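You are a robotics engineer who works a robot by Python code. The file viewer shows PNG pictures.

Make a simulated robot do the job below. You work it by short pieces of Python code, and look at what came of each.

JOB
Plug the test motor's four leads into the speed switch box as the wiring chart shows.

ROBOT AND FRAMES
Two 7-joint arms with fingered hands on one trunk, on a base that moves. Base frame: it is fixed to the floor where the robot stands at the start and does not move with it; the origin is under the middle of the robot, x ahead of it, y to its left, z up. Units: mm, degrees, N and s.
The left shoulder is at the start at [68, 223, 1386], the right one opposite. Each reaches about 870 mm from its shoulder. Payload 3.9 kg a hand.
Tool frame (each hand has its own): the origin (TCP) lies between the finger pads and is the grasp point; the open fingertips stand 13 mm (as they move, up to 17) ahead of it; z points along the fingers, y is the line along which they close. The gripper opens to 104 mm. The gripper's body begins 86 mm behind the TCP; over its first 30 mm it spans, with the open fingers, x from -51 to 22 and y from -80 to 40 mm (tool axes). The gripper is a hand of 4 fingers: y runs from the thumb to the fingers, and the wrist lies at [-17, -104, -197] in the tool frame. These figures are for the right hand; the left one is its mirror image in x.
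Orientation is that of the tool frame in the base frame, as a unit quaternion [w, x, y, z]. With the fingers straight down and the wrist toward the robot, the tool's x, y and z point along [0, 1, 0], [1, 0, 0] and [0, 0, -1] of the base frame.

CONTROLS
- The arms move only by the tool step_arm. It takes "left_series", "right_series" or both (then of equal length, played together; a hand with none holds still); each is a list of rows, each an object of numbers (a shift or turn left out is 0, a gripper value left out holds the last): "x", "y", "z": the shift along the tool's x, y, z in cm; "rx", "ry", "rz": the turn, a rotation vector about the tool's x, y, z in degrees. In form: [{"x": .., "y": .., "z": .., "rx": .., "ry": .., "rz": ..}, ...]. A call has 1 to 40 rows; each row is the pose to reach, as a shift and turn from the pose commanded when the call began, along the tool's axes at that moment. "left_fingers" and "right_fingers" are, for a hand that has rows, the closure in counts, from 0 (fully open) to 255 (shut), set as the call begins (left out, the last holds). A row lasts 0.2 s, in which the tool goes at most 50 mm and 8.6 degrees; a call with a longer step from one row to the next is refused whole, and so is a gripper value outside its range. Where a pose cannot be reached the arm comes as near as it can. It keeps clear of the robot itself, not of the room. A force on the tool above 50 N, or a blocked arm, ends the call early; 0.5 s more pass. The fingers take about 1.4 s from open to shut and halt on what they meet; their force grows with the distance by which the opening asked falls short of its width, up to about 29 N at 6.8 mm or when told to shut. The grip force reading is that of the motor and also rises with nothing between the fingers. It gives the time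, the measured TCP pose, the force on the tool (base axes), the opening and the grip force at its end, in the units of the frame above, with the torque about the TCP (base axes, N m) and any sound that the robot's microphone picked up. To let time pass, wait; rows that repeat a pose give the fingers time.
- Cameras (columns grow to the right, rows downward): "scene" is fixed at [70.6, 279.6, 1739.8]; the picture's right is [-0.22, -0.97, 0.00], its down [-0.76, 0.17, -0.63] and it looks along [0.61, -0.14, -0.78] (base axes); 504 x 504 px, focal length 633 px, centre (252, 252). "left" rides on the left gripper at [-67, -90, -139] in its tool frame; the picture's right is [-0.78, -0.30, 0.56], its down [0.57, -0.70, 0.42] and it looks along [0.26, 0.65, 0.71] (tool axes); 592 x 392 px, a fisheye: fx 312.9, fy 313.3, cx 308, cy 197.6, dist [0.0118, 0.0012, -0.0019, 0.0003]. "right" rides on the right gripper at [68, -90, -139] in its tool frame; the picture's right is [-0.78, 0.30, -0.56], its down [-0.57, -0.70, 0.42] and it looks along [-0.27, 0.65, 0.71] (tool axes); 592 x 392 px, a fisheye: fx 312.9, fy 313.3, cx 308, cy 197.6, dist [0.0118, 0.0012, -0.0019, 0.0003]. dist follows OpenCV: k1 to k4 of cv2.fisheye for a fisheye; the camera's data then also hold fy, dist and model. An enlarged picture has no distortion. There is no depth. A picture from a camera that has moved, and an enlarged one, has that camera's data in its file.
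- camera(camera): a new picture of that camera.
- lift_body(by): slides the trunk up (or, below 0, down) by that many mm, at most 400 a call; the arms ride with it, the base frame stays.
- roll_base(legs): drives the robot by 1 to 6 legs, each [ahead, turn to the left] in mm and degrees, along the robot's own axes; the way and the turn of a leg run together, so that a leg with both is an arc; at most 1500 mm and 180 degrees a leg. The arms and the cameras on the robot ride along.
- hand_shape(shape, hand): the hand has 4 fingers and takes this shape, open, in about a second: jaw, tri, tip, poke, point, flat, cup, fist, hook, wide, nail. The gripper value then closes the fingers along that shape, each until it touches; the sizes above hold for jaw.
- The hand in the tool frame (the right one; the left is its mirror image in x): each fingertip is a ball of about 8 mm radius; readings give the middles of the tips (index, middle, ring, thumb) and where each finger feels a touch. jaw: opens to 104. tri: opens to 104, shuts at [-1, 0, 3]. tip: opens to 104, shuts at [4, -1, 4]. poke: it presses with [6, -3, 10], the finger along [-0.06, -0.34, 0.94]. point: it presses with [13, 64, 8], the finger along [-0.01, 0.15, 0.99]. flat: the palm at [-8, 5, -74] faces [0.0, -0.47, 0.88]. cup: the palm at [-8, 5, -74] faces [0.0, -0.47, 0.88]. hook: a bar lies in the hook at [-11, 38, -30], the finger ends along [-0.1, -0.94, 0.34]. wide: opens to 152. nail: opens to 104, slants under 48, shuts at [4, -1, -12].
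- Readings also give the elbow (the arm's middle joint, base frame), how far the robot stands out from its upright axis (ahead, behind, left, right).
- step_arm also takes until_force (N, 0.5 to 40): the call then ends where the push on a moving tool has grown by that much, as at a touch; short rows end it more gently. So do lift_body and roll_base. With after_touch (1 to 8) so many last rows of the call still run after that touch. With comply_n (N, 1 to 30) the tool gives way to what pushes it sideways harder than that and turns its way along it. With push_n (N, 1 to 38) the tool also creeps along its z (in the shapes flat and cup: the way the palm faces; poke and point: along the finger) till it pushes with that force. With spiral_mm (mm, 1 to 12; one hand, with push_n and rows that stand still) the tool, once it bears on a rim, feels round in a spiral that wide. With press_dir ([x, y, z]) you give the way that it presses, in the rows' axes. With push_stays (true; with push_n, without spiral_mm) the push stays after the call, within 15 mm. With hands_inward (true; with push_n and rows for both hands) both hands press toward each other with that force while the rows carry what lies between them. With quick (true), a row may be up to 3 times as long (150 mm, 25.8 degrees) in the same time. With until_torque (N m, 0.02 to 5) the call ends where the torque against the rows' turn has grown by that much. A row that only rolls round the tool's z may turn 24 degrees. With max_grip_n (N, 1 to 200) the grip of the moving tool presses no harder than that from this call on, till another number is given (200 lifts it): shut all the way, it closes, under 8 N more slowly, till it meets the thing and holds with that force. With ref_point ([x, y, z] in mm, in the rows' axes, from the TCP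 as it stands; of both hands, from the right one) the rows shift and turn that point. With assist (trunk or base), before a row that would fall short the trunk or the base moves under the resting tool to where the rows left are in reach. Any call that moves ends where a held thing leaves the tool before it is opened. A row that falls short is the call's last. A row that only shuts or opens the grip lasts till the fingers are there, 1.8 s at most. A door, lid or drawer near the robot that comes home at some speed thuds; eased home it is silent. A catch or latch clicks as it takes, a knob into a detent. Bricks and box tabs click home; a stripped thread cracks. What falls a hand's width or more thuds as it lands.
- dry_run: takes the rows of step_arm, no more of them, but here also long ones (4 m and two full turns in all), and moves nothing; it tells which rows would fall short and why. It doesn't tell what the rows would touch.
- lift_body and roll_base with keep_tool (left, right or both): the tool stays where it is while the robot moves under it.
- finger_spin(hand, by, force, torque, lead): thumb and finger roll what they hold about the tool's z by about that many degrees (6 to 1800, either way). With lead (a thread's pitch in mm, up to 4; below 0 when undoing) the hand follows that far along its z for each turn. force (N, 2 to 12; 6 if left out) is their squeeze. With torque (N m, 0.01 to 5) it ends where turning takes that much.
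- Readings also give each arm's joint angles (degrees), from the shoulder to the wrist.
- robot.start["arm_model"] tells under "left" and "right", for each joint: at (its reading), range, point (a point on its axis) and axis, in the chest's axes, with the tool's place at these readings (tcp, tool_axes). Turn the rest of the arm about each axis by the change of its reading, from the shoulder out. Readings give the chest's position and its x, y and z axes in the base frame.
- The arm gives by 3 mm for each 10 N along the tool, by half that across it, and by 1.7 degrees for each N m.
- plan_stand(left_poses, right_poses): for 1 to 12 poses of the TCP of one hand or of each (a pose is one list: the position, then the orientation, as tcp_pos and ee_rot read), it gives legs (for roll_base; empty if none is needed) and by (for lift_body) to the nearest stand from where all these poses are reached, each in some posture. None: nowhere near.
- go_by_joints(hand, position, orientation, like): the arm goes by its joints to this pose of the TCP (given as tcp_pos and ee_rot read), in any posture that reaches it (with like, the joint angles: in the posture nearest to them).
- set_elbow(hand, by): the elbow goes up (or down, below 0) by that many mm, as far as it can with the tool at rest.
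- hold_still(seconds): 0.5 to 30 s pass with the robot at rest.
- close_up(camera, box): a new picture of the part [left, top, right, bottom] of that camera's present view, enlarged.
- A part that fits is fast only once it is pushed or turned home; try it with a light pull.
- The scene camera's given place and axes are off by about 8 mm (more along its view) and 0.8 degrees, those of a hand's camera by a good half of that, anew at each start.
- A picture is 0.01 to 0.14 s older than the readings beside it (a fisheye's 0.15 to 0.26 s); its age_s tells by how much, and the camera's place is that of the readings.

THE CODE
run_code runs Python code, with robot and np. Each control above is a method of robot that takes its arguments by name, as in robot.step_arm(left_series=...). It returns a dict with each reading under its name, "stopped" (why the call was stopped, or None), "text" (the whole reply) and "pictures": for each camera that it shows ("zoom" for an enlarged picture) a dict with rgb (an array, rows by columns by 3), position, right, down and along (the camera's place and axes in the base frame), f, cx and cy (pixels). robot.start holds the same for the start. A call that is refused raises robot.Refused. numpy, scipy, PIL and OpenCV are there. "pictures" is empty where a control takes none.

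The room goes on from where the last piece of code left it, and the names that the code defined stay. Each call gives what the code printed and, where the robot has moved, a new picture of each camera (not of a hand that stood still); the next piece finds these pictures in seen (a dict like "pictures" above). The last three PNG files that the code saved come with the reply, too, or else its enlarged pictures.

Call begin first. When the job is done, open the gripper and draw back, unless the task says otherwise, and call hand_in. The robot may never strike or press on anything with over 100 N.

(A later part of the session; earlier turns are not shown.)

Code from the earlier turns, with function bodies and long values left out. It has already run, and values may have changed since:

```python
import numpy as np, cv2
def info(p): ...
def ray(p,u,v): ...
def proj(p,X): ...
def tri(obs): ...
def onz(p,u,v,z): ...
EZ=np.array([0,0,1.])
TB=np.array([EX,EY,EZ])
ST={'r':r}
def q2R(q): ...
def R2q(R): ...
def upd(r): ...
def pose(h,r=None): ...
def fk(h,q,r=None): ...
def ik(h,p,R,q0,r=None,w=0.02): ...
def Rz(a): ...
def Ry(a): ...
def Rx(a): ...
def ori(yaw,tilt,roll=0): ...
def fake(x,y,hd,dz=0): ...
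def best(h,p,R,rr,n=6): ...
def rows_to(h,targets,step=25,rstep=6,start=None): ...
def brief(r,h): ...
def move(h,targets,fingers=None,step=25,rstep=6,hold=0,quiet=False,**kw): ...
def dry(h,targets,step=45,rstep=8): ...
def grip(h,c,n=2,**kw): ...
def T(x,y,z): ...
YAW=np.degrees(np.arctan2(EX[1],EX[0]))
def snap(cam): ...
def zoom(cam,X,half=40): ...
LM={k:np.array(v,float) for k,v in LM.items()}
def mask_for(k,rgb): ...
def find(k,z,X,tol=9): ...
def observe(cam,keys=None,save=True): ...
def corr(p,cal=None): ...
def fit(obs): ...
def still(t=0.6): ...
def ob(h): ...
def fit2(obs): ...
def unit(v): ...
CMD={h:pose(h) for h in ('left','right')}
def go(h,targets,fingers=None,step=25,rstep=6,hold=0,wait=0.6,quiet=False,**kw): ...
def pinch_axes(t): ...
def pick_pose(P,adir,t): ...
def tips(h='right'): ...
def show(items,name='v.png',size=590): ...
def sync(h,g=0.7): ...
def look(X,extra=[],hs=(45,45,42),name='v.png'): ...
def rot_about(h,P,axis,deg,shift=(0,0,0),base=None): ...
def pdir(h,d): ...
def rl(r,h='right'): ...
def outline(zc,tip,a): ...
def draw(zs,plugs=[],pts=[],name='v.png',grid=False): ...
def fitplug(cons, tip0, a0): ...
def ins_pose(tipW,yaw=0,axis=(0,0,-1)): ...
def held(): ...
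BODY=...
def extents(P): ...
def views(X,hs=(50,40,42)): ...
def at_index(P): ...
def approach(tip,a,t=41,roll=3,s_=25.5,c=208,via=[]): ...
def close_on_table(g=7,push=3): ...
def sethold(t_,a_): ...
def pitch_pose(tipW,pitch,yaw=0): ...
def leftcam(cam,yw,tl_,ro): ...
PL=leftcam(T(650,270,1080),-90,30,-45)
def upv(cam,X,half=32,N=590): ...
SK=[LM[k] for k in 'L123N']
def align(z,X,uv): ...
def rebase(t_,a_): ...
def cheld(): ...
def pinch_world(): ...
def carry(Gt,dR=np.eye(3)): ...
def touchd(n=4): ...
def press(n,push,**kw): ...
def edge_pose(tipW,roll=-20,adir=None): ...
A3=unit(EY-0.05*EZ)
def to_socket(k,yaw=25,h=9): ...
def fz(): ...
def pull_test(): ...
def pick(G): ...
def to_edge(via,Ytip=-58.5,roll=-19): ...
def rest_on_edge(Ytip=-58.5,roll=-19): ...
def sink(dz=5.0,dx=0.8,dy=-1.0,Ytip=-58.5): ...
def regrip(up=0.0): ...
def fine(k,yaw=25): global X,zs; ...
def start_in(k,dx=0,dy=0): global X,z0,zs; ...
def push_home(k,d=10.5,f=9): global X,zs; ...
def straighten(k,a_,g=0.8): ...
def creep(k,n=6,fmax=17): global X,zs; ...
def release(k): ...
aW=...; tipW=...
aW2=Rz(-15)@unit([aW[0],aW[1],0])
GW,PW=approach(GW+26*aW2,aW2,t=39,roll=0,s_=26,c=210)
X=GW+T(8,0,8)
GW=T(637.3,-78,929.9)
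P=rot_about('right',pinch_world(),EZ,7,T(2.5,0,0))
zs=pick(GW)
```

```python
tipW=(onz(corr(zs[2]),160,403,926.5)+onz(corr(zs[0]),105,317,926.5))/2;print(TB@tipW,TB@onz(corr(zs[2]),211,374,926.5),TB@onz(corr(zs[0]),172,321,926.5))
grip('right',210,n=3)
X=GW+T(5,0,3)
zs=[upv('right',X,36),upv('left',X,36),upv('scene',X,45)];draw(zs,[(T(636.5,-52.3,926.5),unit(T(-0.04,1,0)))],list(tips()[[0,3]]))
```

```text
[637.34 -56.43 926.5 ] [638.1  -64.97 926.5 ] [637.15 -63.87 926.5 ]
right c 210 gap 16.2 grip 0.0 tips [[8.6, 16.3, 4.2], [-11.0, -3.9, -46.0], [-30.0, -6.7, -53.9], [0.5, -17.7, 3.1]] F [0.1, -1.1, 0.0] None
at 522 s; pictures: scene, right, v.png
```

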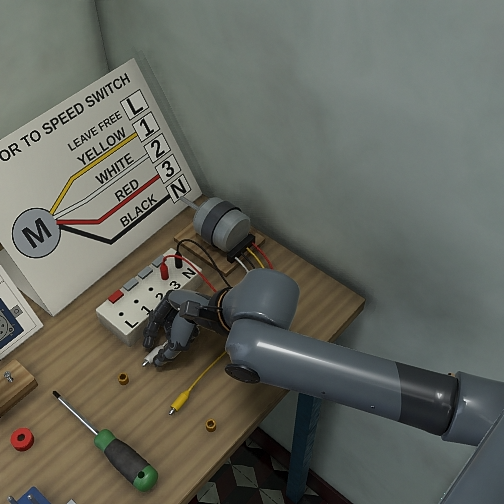

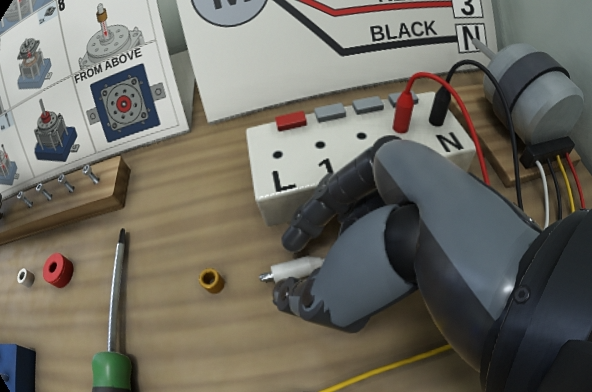

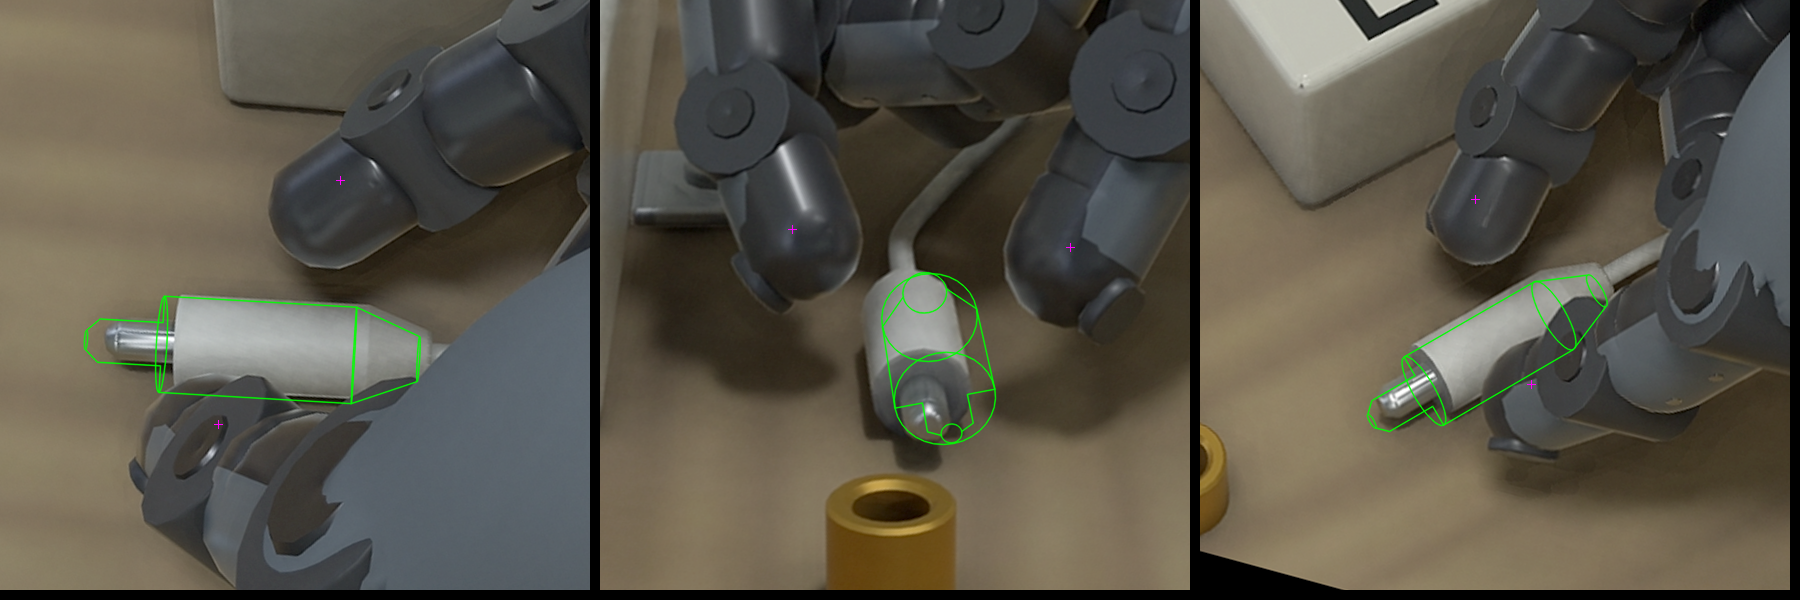

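```python
p,R=CMD['right'];ixw=tips()[0];dz=931.8-ixw[2];print(TB@ixw,dz)
go('right',[(p+T(0,1.5,dz),R)],step=1.2,until_force=2.5)
p,R=CMD['right']
go('right',[(p+T(-28,0,0),R)],step=1.5,until_force=4)
p,R=CMD['right']
go('right',[(p+T(3,0,1),R),(p+T(3,0,30),R),(T(570,-130,1020),ori(YAW-5,12))],step=10)
X=T(612,-74,926)
zs=[upv('right',X,50),upv('left',X,50),upv('scene',X,50)];draw(zs,[],[LM['ring2']])
```

```text
[654.83 -82.13 940.07] -8.270410298890397
right stop: None | T [633.69 -80.57 931.1 ] err [-2.22 -0.03 -2.15] [-0.04  0.02 -0.03] F [-0.28 -0.29  0.05] gap 16.2 grip 0.0 elbowT [ 158. -235. 1107.]
right stop: None | T [606.89 -80.14 930.6 ] err [-1.02  0.4  -2.65] [-0.04  0.02 -0.03] F [0.14 0.26 0.85] gap 17.5 grip 0.2 elbowT [ 131. -235. 1103.]
right stop: stopped in row 12 (right hand): the arm was blocked (forearm on something outside); the commanded pose is now the measured one | T [ 582.4  -110.54  997.1 ] err [ 12.4   19.46 -22.9 ] [ 9.64  0.86 -8.48] F [ 0.15  0.07 -0.06] gap 16.8 grip 0.1 elbowT [ 142. -291. 1126.]
at 533 s; hardest press of base, trunk or arm so far: 53 N; pictures: scene, right, v.png
```

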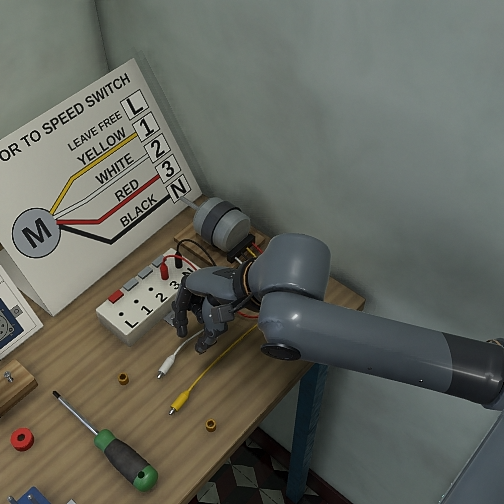

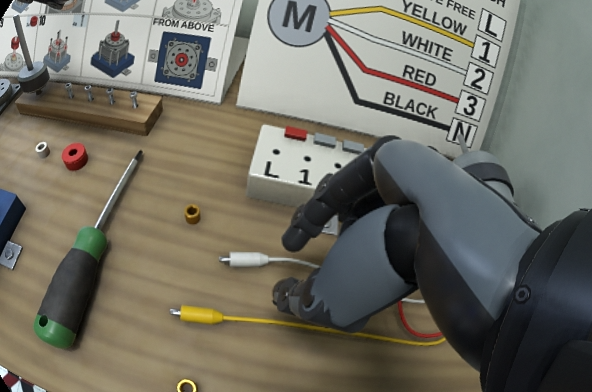

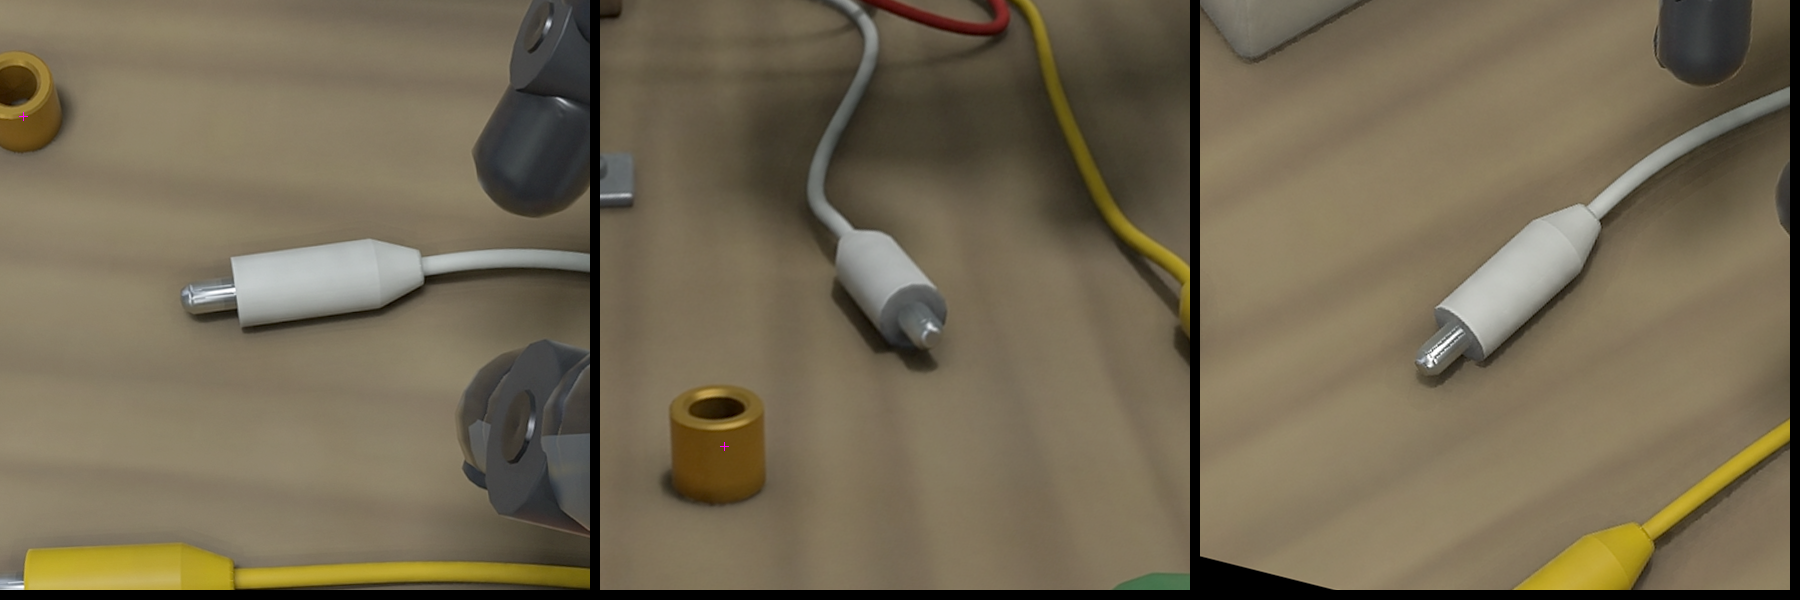

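```python
r=upd(robot.set_elbow(hand='right',by=-20));print(r['stopped'],TB@np.array(r['right_elbow']),r['stands out'])
CMD['right']=pose('right');p,R=CMD['right']
go('right',[(T(600,-80,1060),R)],step=10,until_force=5)
print(ST['r']['stands out'],ST['r']['robot x, y, heading'])
p,R=CMD['left'];go('left',[(p+T(-20,0,50),R)],step=12)
```

```text
None [ 134.83 -244.96 1108.5 ] [671.0, 239.0, 358.0, 372.0]
right stop: None | T [ 600.61  -81.22 1061.4 ] err [ 0.61 -1.22  1.4 ] [0. 0. 0.] F [-0.15 -0.11  0.26] gap 16.8 grip 0.0 elbowT [ 179. -235. 1104.]
[671.0, 239.0, 357.0, 362.0] [32.7, 102.9, 35.8]
left stop: None | T [ 710.16  108.67 1136.3 ] err [ 0.8  -0.37  0.08] [0.12 0.06 0.46] F [0.08 0.04 0.15] gap 22.2 grip 0.0 elbowT [ 342.  364. 1166.]
at 540 s; hardest press of base, trunk or arm so far: 53 N; pictures: scene, right, left
```

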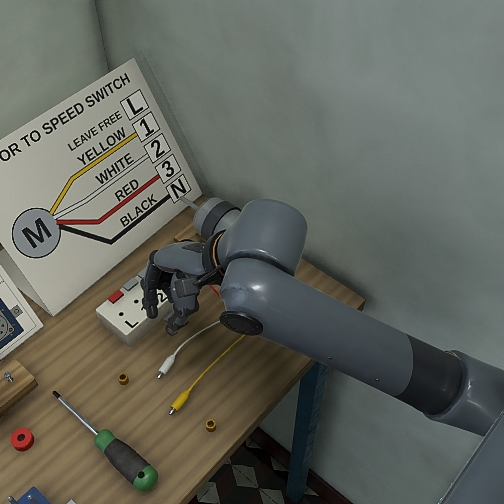

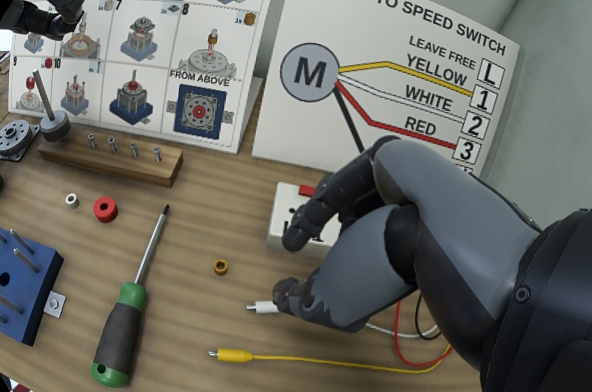

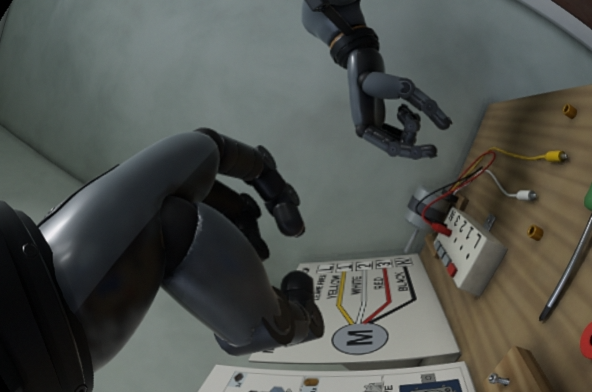

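```python
r=upd(robot.roll_base(legs=[[-85,0],[0,40],[110,0],[0,-40]]));print(r['stopped'],r['robot x, y, heading'],TB@np.array(r['chest position']),r['stands out'])
still()
CMD={h:pose(h) for h in ('left','right')}
for h in CMD: print(h,TB@CMD[h][0],TB@np.array(ST['r'][h+'_elbow']))
if not r['stopped']:
    go('left',[(PL[0]+[0,0,50],PL[1])],step=12,until_force=5);sync('left',0.5)
    go('left',[PL],step=10,until_force=5)
```

```text
None [-6.6, 166.3, 35.7] [  92.07  133.15 1386.9 ] [650.0, 239.0, 373.0, 362.0]
left [ 711.74  174.18 1137.7 ] [ 345.83  437.88 1167.9 ]
right [ 599.68  -14.22 1061.2 ] [ 174.74 -162.29 1106.4 ]
left stop: None | T [ 728.94  109.33 1135.5 ] err [-0.43  0.29 -0.72] [ 0.14  0.1  -0.21] F [ 0.02 -0.03  0.05] gap 22.2 grip 0.1 elbowT [ 372.  403. 1177.]
left stop: None | T [ 728.72  107.87 1086.1 ] err [-0.64 -1.17 -0.12] [ 0.14  0.1  -0.21] F [0.3  0.39 0.04] gap 22.2 grip 0.1 elbowT [ 368.  389. 1171.]
at 553 s; hardest press of base, trunk or arm so far: 53 N; pictures: scene, right, left
```

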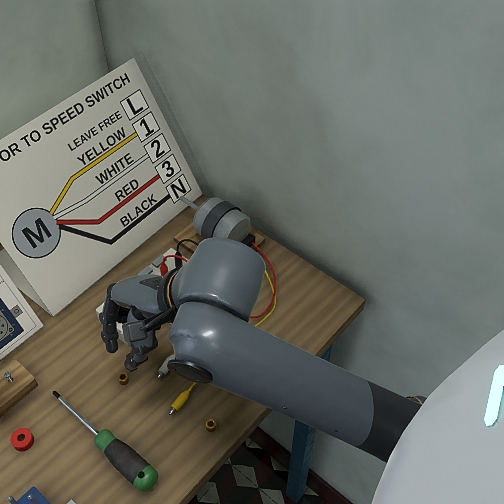

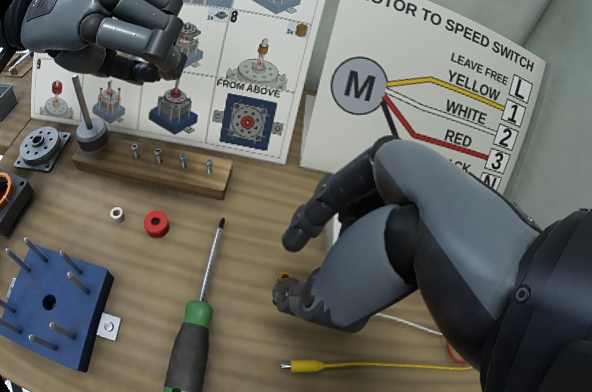

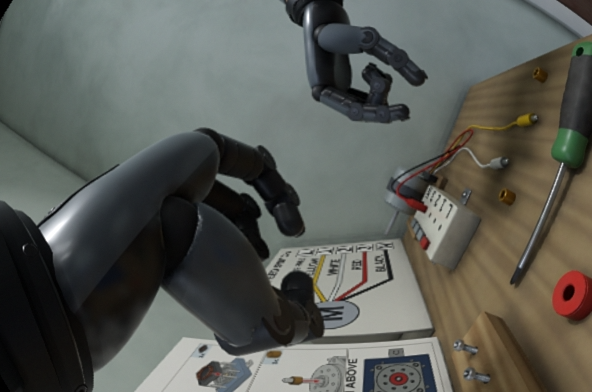

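```python
go0=go
def go(h,targets,**kw):
    if h=='right' and (TB@np.array(ST['r']['right_elbow']))[1]<-270:
        print('elbow out',TB@np.array(ST['r']['right_elbow']));raise RuntimeError('elbow near the wall')
    return go0(h,targets,**kw)
def flatfit(obs):
    a=np.mean([onz(corr(z),*u,926.5) for z,u,v in obs],0);b=np.mean([onz(corr(z),*v,926.5) for z,u,v in obs],0)
    d=unit(a-b);print(TB@a,TB@b,np.linalg.norm(a-b));return (a+b)/2+d*21.55,d
tipW,aW=flatfit([(zs[0],(191,299),(422,266)),(zs[2],(228,363),(392,212))]);print(TB@tipW,TB@aW)
GW,PW=approach(tipW,aW,t=39,roll=1.5,s_=26,c=210);extents(PW)
X=GW
zs=[upv('right',X,30),upv('left',X,30),upv('scene',X,45)];draw(zs,[(tipW,aW)],list(tips()[[0,3]]))
```

```text
[608.31 -56.86 926.5 ] [617.58 -95.95 926.5 ] 40.17132707390274
[607.97 -55.44 926.5 ] [-0.23  0.97  0.  ]
right stop: None | T [613.86 -85.17 959.3 ] err [ 0.18  0.59 -1.06] [ 0.08 -0.06  0.09] F [ 0.1  -0.01 -0.06] gap 16.8 grip 0.1 elbowT [ 180. -195. 1116.]
right stop: None | T [613.45 -84.38 944.8 ] err [-0.22  1.38  2.44] [ 0.08 -0.06  0.09] F [-0.03 -0.03 -0.26] gap 16.8 grip 0.1 elbowT [ 181. -195. 1112.]
right stop: None | T [613.99 -84.65 933.5 ] err [ 0.32  1.11 -0.36] [ 0.08 -0.06  0.09] F [ 0.06  0.15 -0.06] gap 16.8 grip 0.0 elbowT [ 179. -195. 1115.]
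[[ 630.96  -76.4   932.39]
 [ 613.37 -122.01  962.77]
 [ 608.24 -141.49  957.73]
 [ 596.41  -81.18  934.86]] G [613.97 -80.73 929.9 ]
   cam [ 554. -111. 1099.]   wrist [ 531. -217. 1091.]   mcp [ 671. -123. 1002.]   ringkn [ 635. -135.  923.]   palm [ 614. -176.  961.]   thumbbase [ 566. -100. 1003.]   idxPIP [ 661. -101.  956.]
at 560 s; hardest press of base, trunk or arm so far: 53 N; pictures: scene, right, v.png
```

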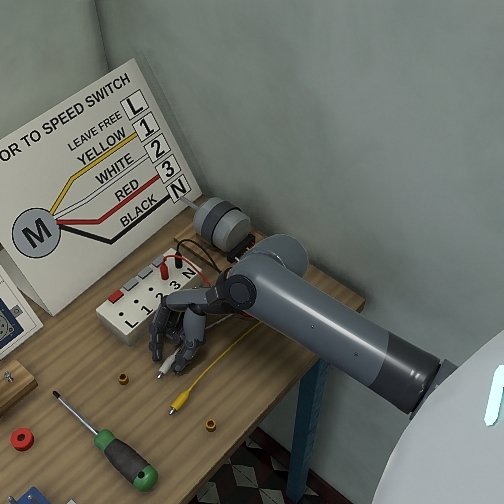

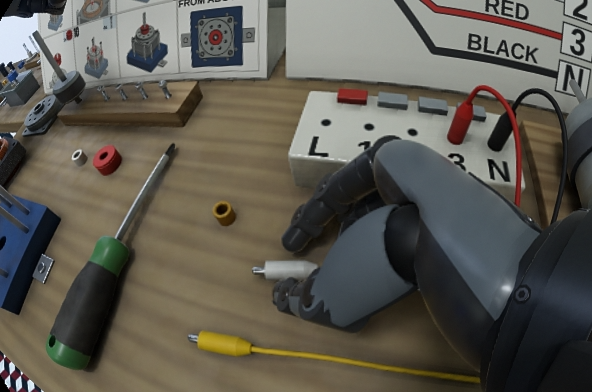

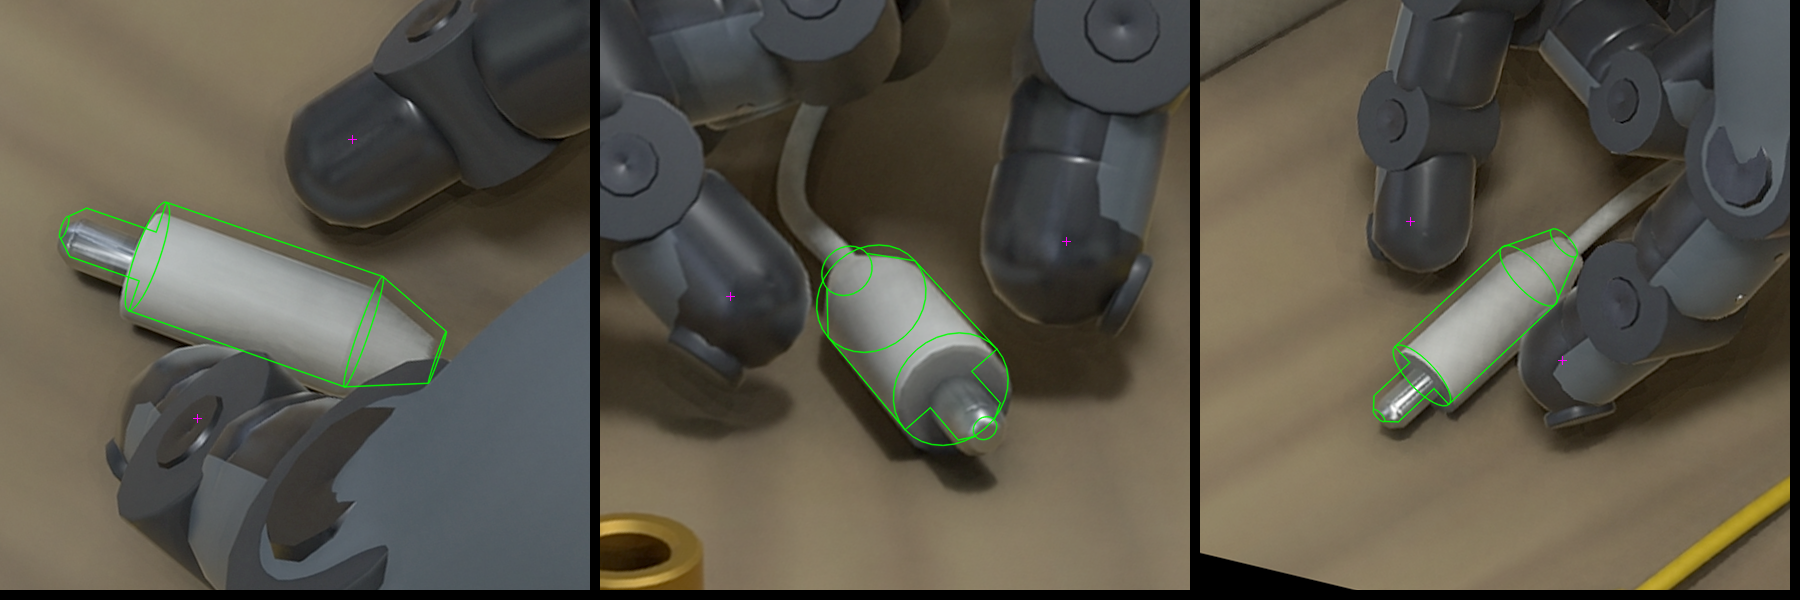

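```python
zs=pick(GW)
```

```text
right stop: stopped in row 6 (right hand): the force on the tool changed by as much as was asked; the commanded pose now lies on the row's line, as far along as the tool got | T [613.52 -85.3  930.5 ] err [-0.16  0.47  3.64] [ 0.08 -0.06  0.09] F [-0.03  0.14  0.53] gap 17.5 grip 0.0 elbowT [ 179. -195. 1115.]
{'ft_force': [-1.4, -0.1, 7.5], 'mean force': [-0.25, 0.11, 5.83], 'wrist_torque': [0.14, -0.02, 0.05], 'finger_gap': 17.9, 'grip_force': 0.1, 'fingertips': [[7.9, 14.6, 3.5], [-11.0, -3.9, -46.0], [-30.0, -6.7, -53.9], [0.5, -17.7, 3.1]], 'touch': [[3.2, 15.5, 11.9], None, None, None]} None
[[630.73 -78.88 930.83]
 [597.85 -82.71 932.49]]
{'ft_force': [0.3, 0.2, 9.3], 'mean force': [1.26, 0.52, 7.84], 'wrist_torque': [-0.03, 0.1, 0.0], 'finger_gap': 5.0, 'grip_force': 9.3, 'fingertips': [[7.9, 9.2, 4.5], [-11.3, -2.0, -56.8], [-30.3, -5.6, -63.1], [0.2, -11.0, 3.3]], 'touch': [[4.6, 6.9, 5.8], None, None, [-1.4, -8.2, 6.9]]} None
[[625.39 -78.3  930.85]
 [604.41 -83.68 930.88]]
right stop: None | T [616.24 -86.32 938.8 ] err [ 0.74  0.32 -5.4 ] [ 0.03  0.17 -0.05] F [-0.06  0.43 -0.63] gap 4.7 grip 4.0 elbowT [ 179. -195. 1117.]
touch [4.3  5.23 5.37] [-0.1  -4.93  5.2 ] dist 11.1 gap 6.2 grip 4.3 tips [7.9, 9.2, 4.5] [-0.4, -11.5, 2.8]
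at 571 s; hardest press of base, trunk or arm so far: 53 N; pictures: scene, right, b.png
```

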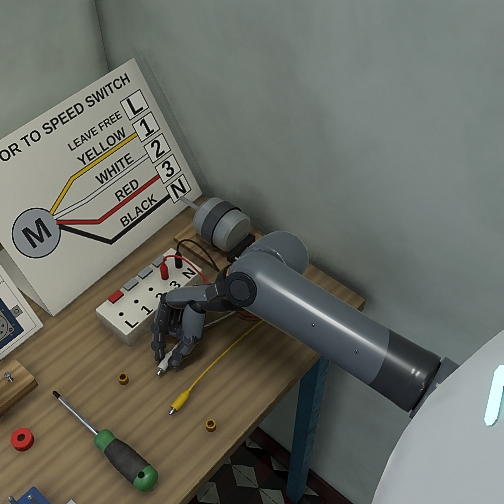

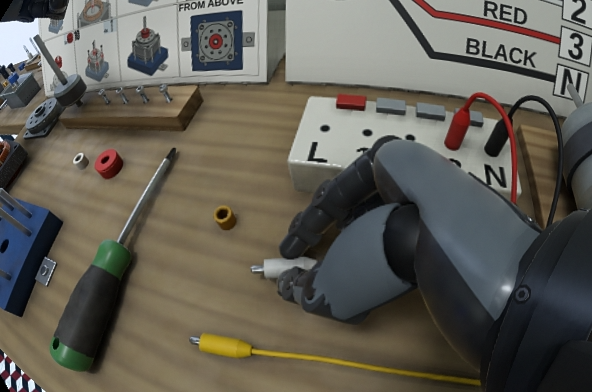

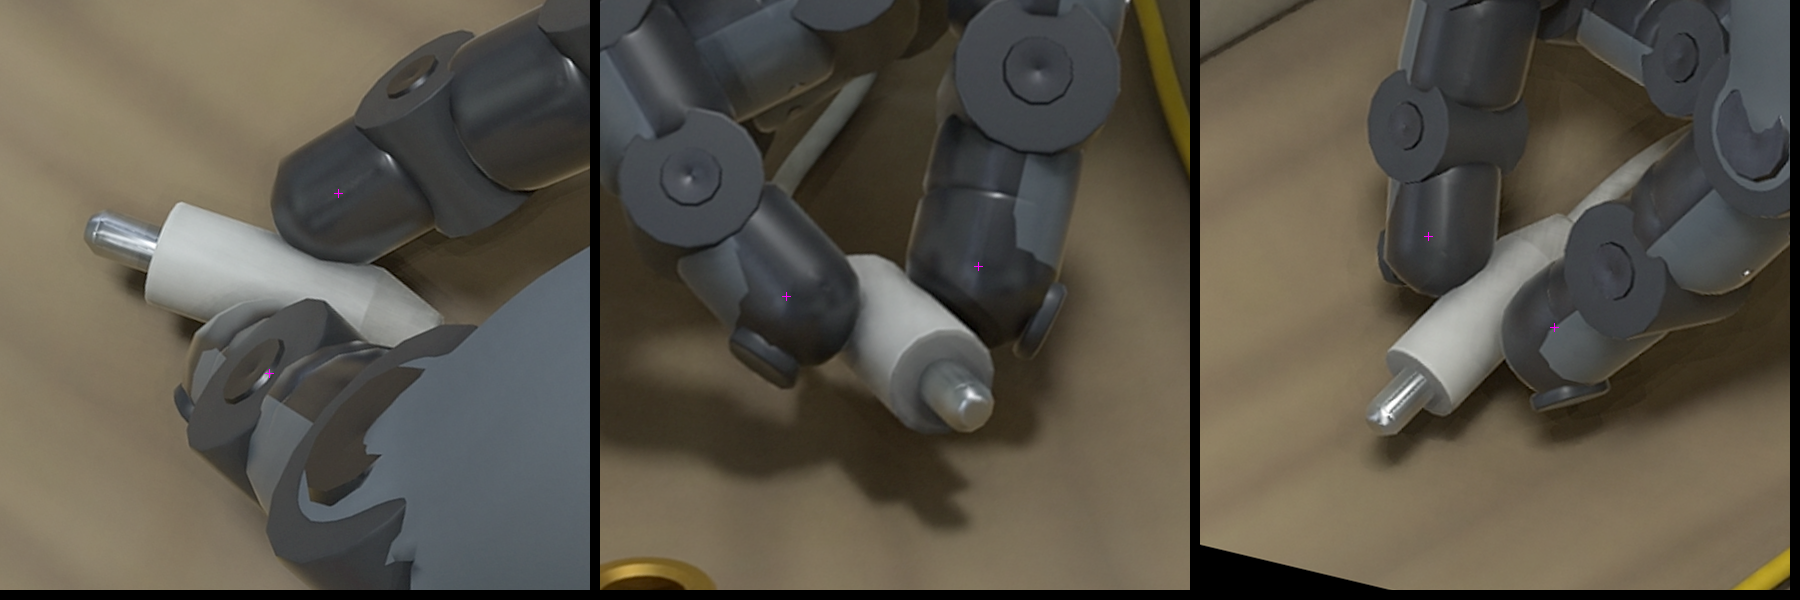

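```python
t_,a_=fitplug([(zs[0],'pt',99,230,1.8),(zs[0],'ln',185,202,6),(zs[0],'ln',275,231,6),(zs[0],'ln',152,303,6),(zs[0],'pt',162,252,9.5),(zs[1],'pt',368,406,1.8),(zs[1],'pt',339,380,9.5),(zs[2],'pt',183,418,1.8),(zs[2],'pt',218,381,9.5),(zs[2],'pt',370,224,41.3)],tipW+[0,0,7],aW)
rebase(t_,a_);print(TB@t_,TB@a_)
BODY['ringMCP']=(-45,45,-85);BODY['ringprox']=(-43,38,-55)
def EP(yaw=-12,Yp=-85,Xp=680.7,z=962,roll=-18):
    A=Rz(yaw)@A3;return edge_pose(T(Xp,Yp,z)+A*26.5,roll,A)
def to_edge(via,PE):
    extents(PE)
    for P in via+[(PE[0]+[0,0,7],PE[1])]:
        r=go('right',[P],step=4,rstep=2.5,until_force=4);touchd(1)
        if r['stopped']: break
    t_,a_=cheld();X=t_-a_*22
    zs=[upv('right',X,36),upv('left',X,36),upv('scene',X,50)];draw(zs,[(t_,a_)],SK+[T(676.5,y,955.9) for y in (-66,-90,-120)]);return zs,t_,a_
p,R=CMD['right']
zs,t_,a_=to_edge([(p+T(-3,0,20),R),EP(-8,-84,635,972,-10)],EP())
```

```text
fit res [ 0.2 -0.4 -0.2  0.2  0.3 -0.4  0.3 -0.3 -0.1 -0.1 -0.1  0.  -0.2 -0.3  0.4  0.1  0.9  0.1  0.2  0.5  0.1  0.   0.2  0. ]
tool {'tip': array([18.01, -8.42, 24.84]), 'a': array([ 0.68, -0.31,  0.66])}
[608.21 -56.17 933.5 ] [-0.26  0.97 -0.03]
   cam [ 560.  -72. 1104.]   wrist [ 498. -158. 1081.]   mcp [ 686. -141. 1051.]   ringkn [ 677. -144.  964.]   palm [ 629. -168.  989.]   thumbbase [ 607.  -76. 1019.]   idxPIP [ 702. -121. 1006.]   ringMCP [ 667. -188. 1003.]   ringprox [ 675. -167.  982.]
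right stop: None | T [612.22 -85.7  958.5 ] err [-0.81  0.63 -1.38] [ 0.01  0.03 -0.01] F [-0.29  0.01  0.21] gap 6.2 grip 3.9 elbowT [ 177. -195. 1116.]
touch [4.2 5.2 4.8] [-0.1 -4.7  5.2] dist 10.8 gap 6.2 grip 3.0 tips [7.9, 9.2, 4.5] [-0.4, -11.5, 2.8]
right stop: None | T [632.8  -87.99 976.1 ] err [-0.29  0.36 -1.39] [0.1  0.29 0.2 ] F [-0.49 -0.18 -0.37] gap 6.2 grip 3.9 elbowT [ 127. -149. 1104.]
touch [3.8 5.7 6.4] [ 0.4 -5.2  5.7] dist 11.4 gap 4.1 grip 3.9 tips [7.8, 9.8, 5.5] [0.0, -10.9, 2.4]
right stop: None | T [675.47 -89.84 972.3 ] err [-2.29 -0.77 -1.95] [-0.13  0.35  0.11] F [ 0.04 -0.09  0.3 ] gap 4.1 grip 3.5 elbowT [ 147. -149. 1105.]
touch [3.6 5.1 6.1] [ 1.1 -4.8  5.5] dist 10.2 gap 4.1 grip 3.9 tips [7.8, 9.8, 5.5] [0.0, -10.9, 2.4]
at 581 s; hardest press of base, trunk or arm so far: 53 N; pictures: scene, right, v.png
```

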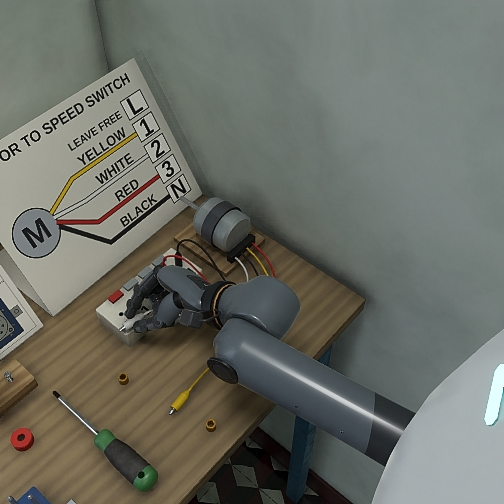

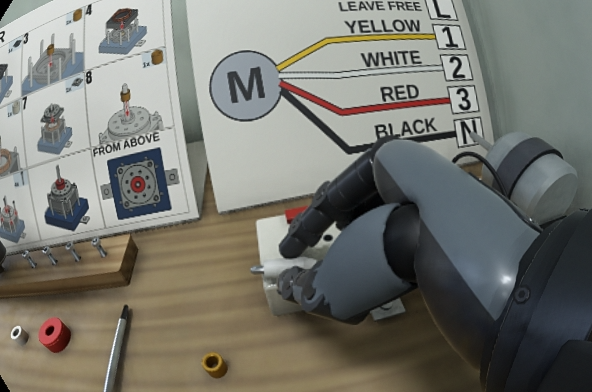

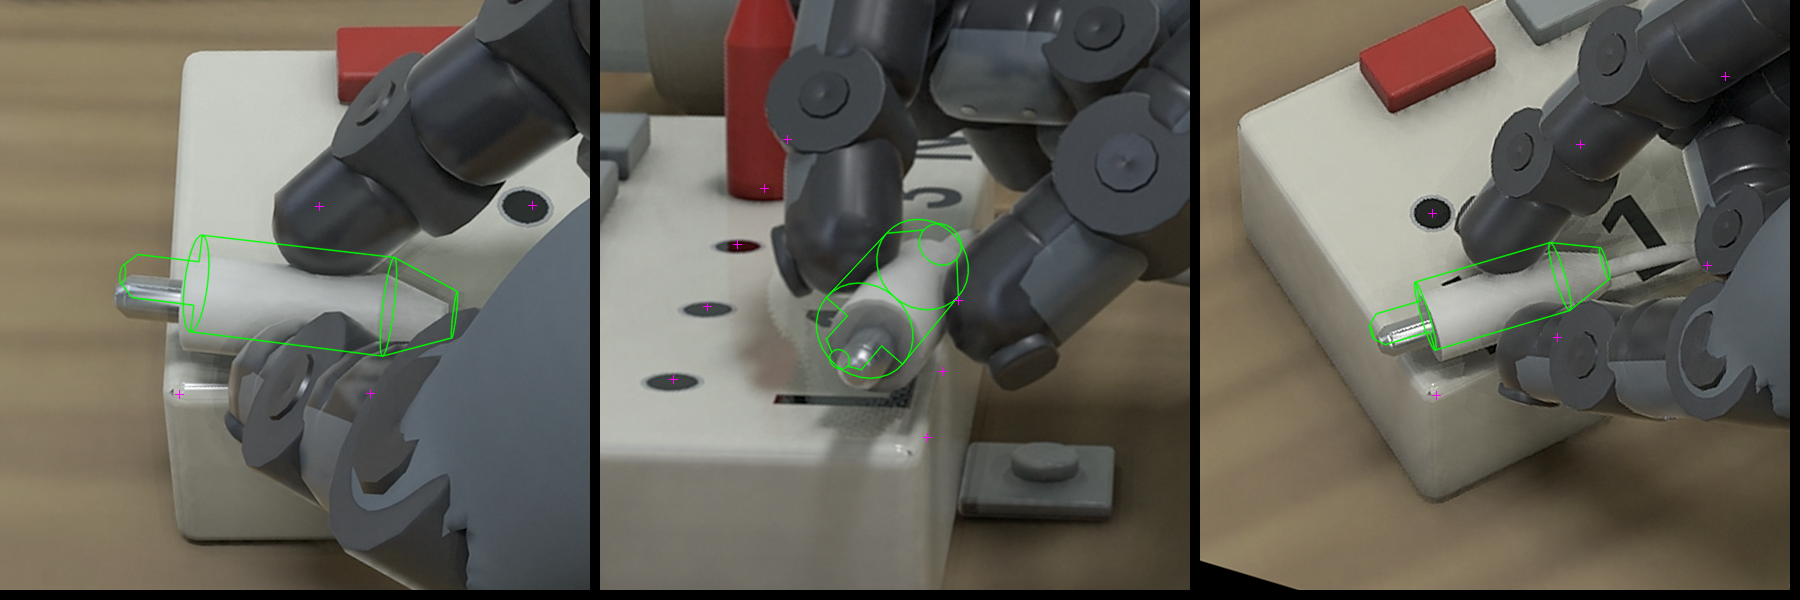

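```python
align(zs[1],LM['L'],(70,382));align(zs[0],LM['1'],(526,206))
t_,a_=fitplug([(zs[0],'pt',129,295,1.8),(zs[0],'ln',198,257,6),(zs[0],'ln',275,266,6),(zs[0],'ln',188,350,6),(zs[0],'pt',190,302,9.5),(zs[1],'pt',260,364,1.8),(zs[1],'pt',278,343,9.5),(zs[2],'pt',191,341,1.8),(zs[2],'pt',407,266,41.3)],t_,a_)
print(TB@t_,TB@a_,TB@(t_-26.5*a_));rebase(t_,a_)
def rest_on_edge(PE):
    go('right',[(PE[0]+[0,0,3],PE[1])],step=1.5,rstep=1.5,until_force=2)
    for dz in np.arange(2.0,-3.1,-0.8):
        go('right',[(PE[0]+[0,0,dz],PE[1])],wait=0,quiet=True);f=fz();print(round(dz,1),f)
        if f[2]>1.0: break
    X=pinch_world()+T(0,5,-3)
    zs=[upv('right',X,36),upv('left',X,30),upv('scene',X,50)];draw(zs,[],SK+list(tips()[[0,3]]));print((TB@tips().T).T[[0,3]]);return zs
zs=rest_on_edge(EP(Xp=681))
```

```text
fit res [-0.  -0.3 -0.2 -0.3 -0.6 -0.1  0.1 -0.2 -0.1 -0.2 -0.1 -0.1  0.  -0.   0.  -0.1  0.3 -0.1 -0.3  0.1 -0.2]
[683.65 -59.27 966.72] [ 0.15  0.99 -0.03] [679.77 -85.47 967.44]
tool {'tip': array([ 16.55, -10.67,  24.33]), 'a': array([ 0.69, -0.36,  0.63])}
right stop: None | T [678.1 -88.8 970.2] err [-0.7  -0.49 -1.7 ] [ 0.09  0.19 -0.04] F [ 0.11 -0.31  0.16] gap 4.1 grip 3.7 elbowT [ 146. -138. 1101.]
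2.0 [-0.1  -0.11 -0.16]
1.2 [-0.29 -0.11  0.16]
0.4 [-0.18 -0.12  0.33]
-0.4 [0.19 0.14 0.93]
-1.2 [ 0.16 -0.2   0.9 ]
-2.0 [-0.44 -0.04  1.98]
[[690.88 -86.85 970.61]
 [671.18 -81.57 964.26]]
at 591 s; hardest press of base, trunk or arm so far: 53 N; pictures: scene, right, v.png
```

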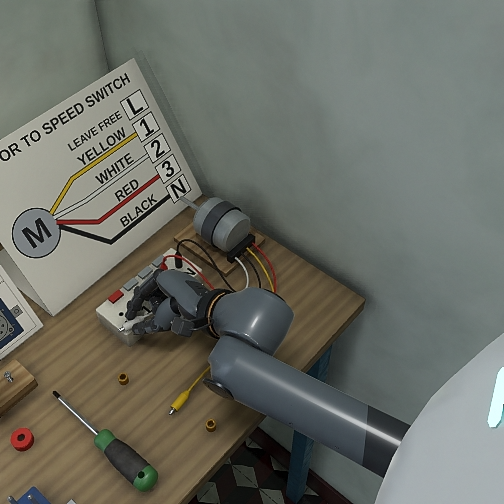

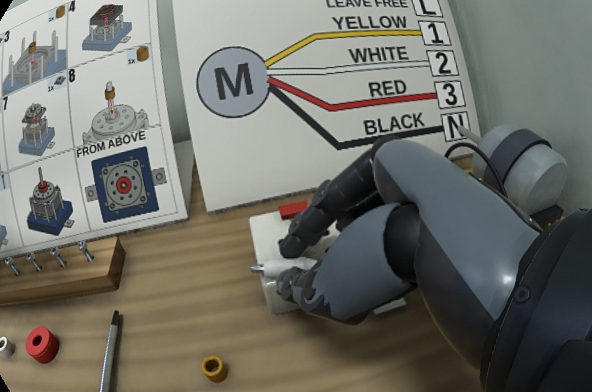

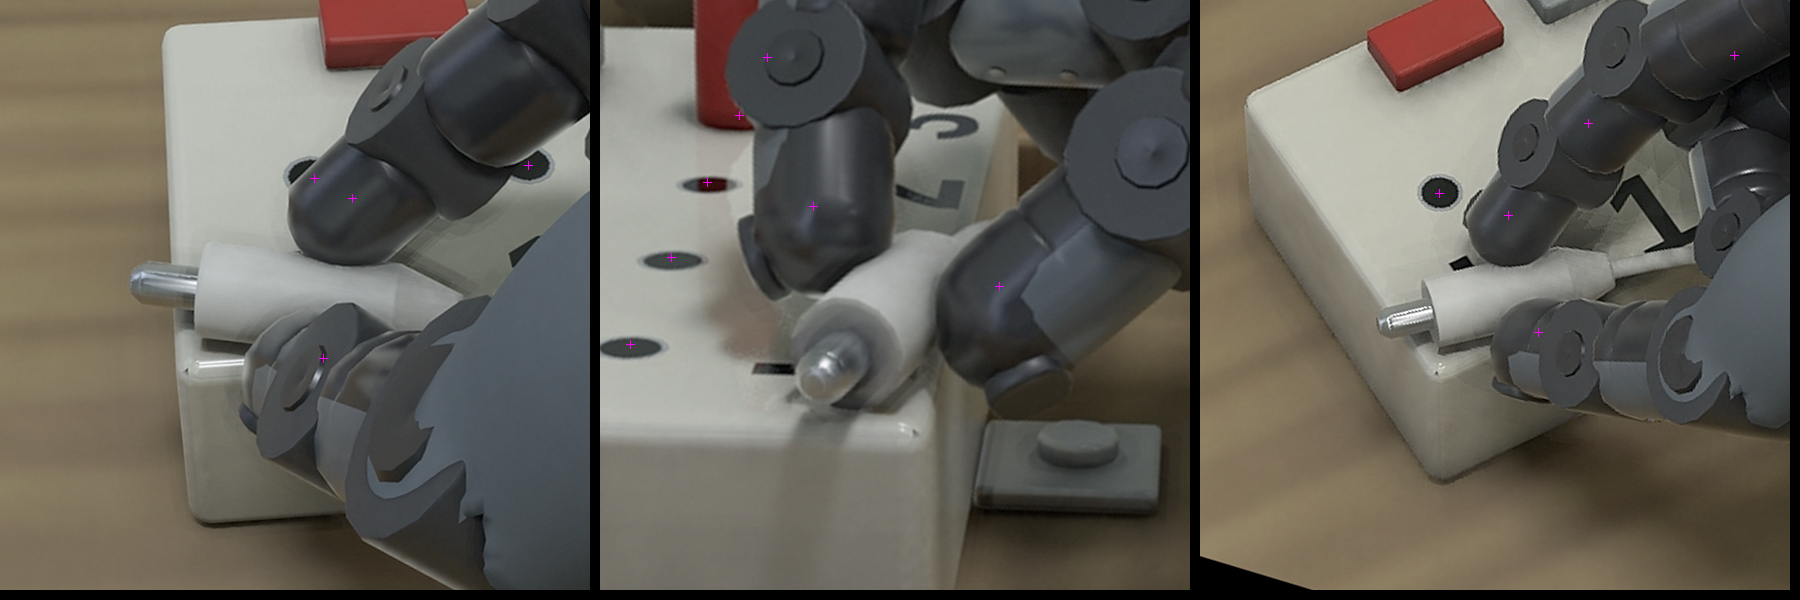

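```python
def sink(dz,dx=0.3,dy=-0.8):
    grip('right',226,n=2)
    p,R=CMD['right']
    r=go('right',[(p+T(dx,dy,-dz),R)],step=0.9,until_force=2.5);rl(ST['r'])
    X=pinch_world()+T(0,5,0)
    zs=[upv('right',X,36),upv('left',X,30),upv('scene',X,50)];draw(zs,[],list(tips()[[0,3]]),name='b.png');print((TB@tips().T).T)
    return zs
zs=sink(3.5)
```

```text
right c 226 gap 9.9 grip 0.1 tips [[8.0, 11.8, 4.1], [-10.6, -3.3, -53.8], [-30.4, -5.9, -61.9], [-0.1, -14.2, 3.2]] F [0.0, 0.0, 0.1] None
right stop: None | T [677.99 -89.96 961.8 ] err [-1.12 -0.85 -1.6 ] [ 0.09  0.19 -0.04] F [-0.   -0.02  0.14] gap 10.0 grip 0.1 elbowT [ 147. -144. 1100.]
{'ft_force': [-0.6, 1.3, -0.5], 'mean force': [0.01, -0.02, 0.14], 'wrist_torque': [0.0, 0.03, 0.01], 'finger_gap': 10.0, 'grip_force': 0.1, 'fingertips': [[8.5, 13.5, 4.2], [-10.6, -3.3, -53.8], [-30.4, -5.9, -61.9], [-0.1, -14.2, 3.2]]} None
[[ 693.81  -89.44  966.43]
 [ 647.02 -122.56  993.37]
 [ 634.81 -138.53  985.62]
 [ 667.68  -80.72  957.3 ]]
at 594 s; hardest press of base, trunk or arm so far: 53 N; pictures: scene, right, b.png
```

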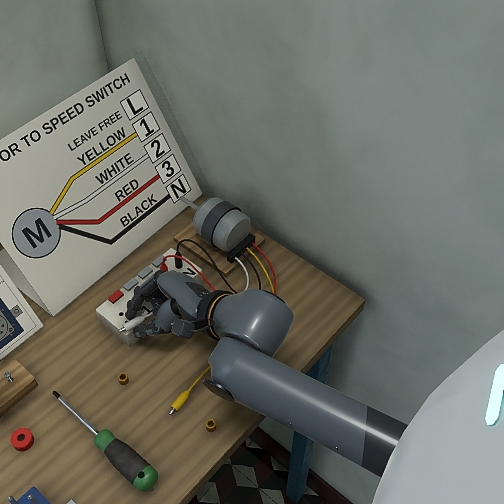

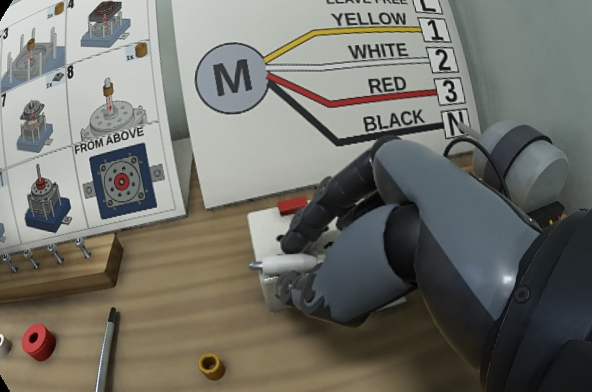

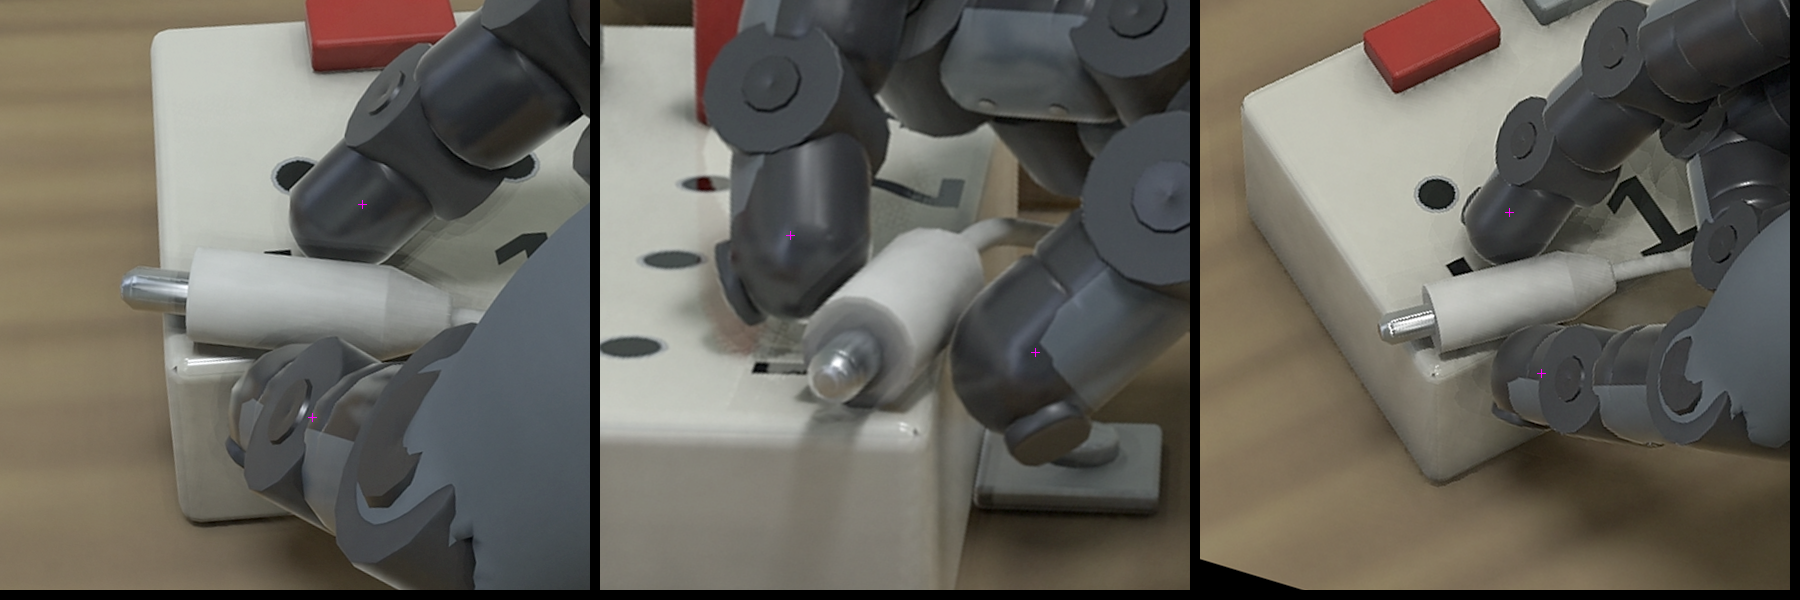

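```python
m=regrip(0.6)
r=upd(robot.step_arm(right_series=[dict(x=0)]*4,right_fingers=255,max_grip_n=13));touchd(3)
X=T(682,-81,966)
zs=[upv('right',X,36),upv('left',X,30),upv('scene',X,50)];draw(zs,[],SK,name='b.png')
```

```text
right c 255 gap 5.9 grip 9.3 tips [[8.1, 9.8, 4.4], [-10.7, -4.0, -54.2], [-29.8, -6.7, -63.2], [-0.6, -10.8, 3.4]] F [0.4, 0.1, 0.4] None
touch [4.55 5.4  3.75] [ 2.7  -6.25  3.25] dist 11.8 gap 5.9 grip 9.1 tips [8.1, 9.8, 4.4] [-0.6, -10.8, 3.4]
right stop: None | T [678.47 -89.32 966.8 ] err [-0.64 -0.21 -1.2 ] [ 0.09  0.19 -0.04] F [-0.01 -0.13 -0.31] gap 5.9 grip 9.2 elbowT [ 149. -146. 1103.]
touch [5.17 5.6  3.83] [ 1.9  -6.03  3.  ] dist 12.1 gap 6.9 grip 9.0 tips [8.1, 9.8, 4.4] [-0.1, -10.4, 3.0]
touch [6.1  6.23 3.23] [ 0.97 -6.3   2.87] dist 13.5 gap 6.9 grip 12.8 tips [8.1, 9.8, 4.4] [-1.2, -11.2, 3.0]
at 602 s; hardest press of base, trunk or arm so far: 53 N; pictures: scene, right, b.png
```

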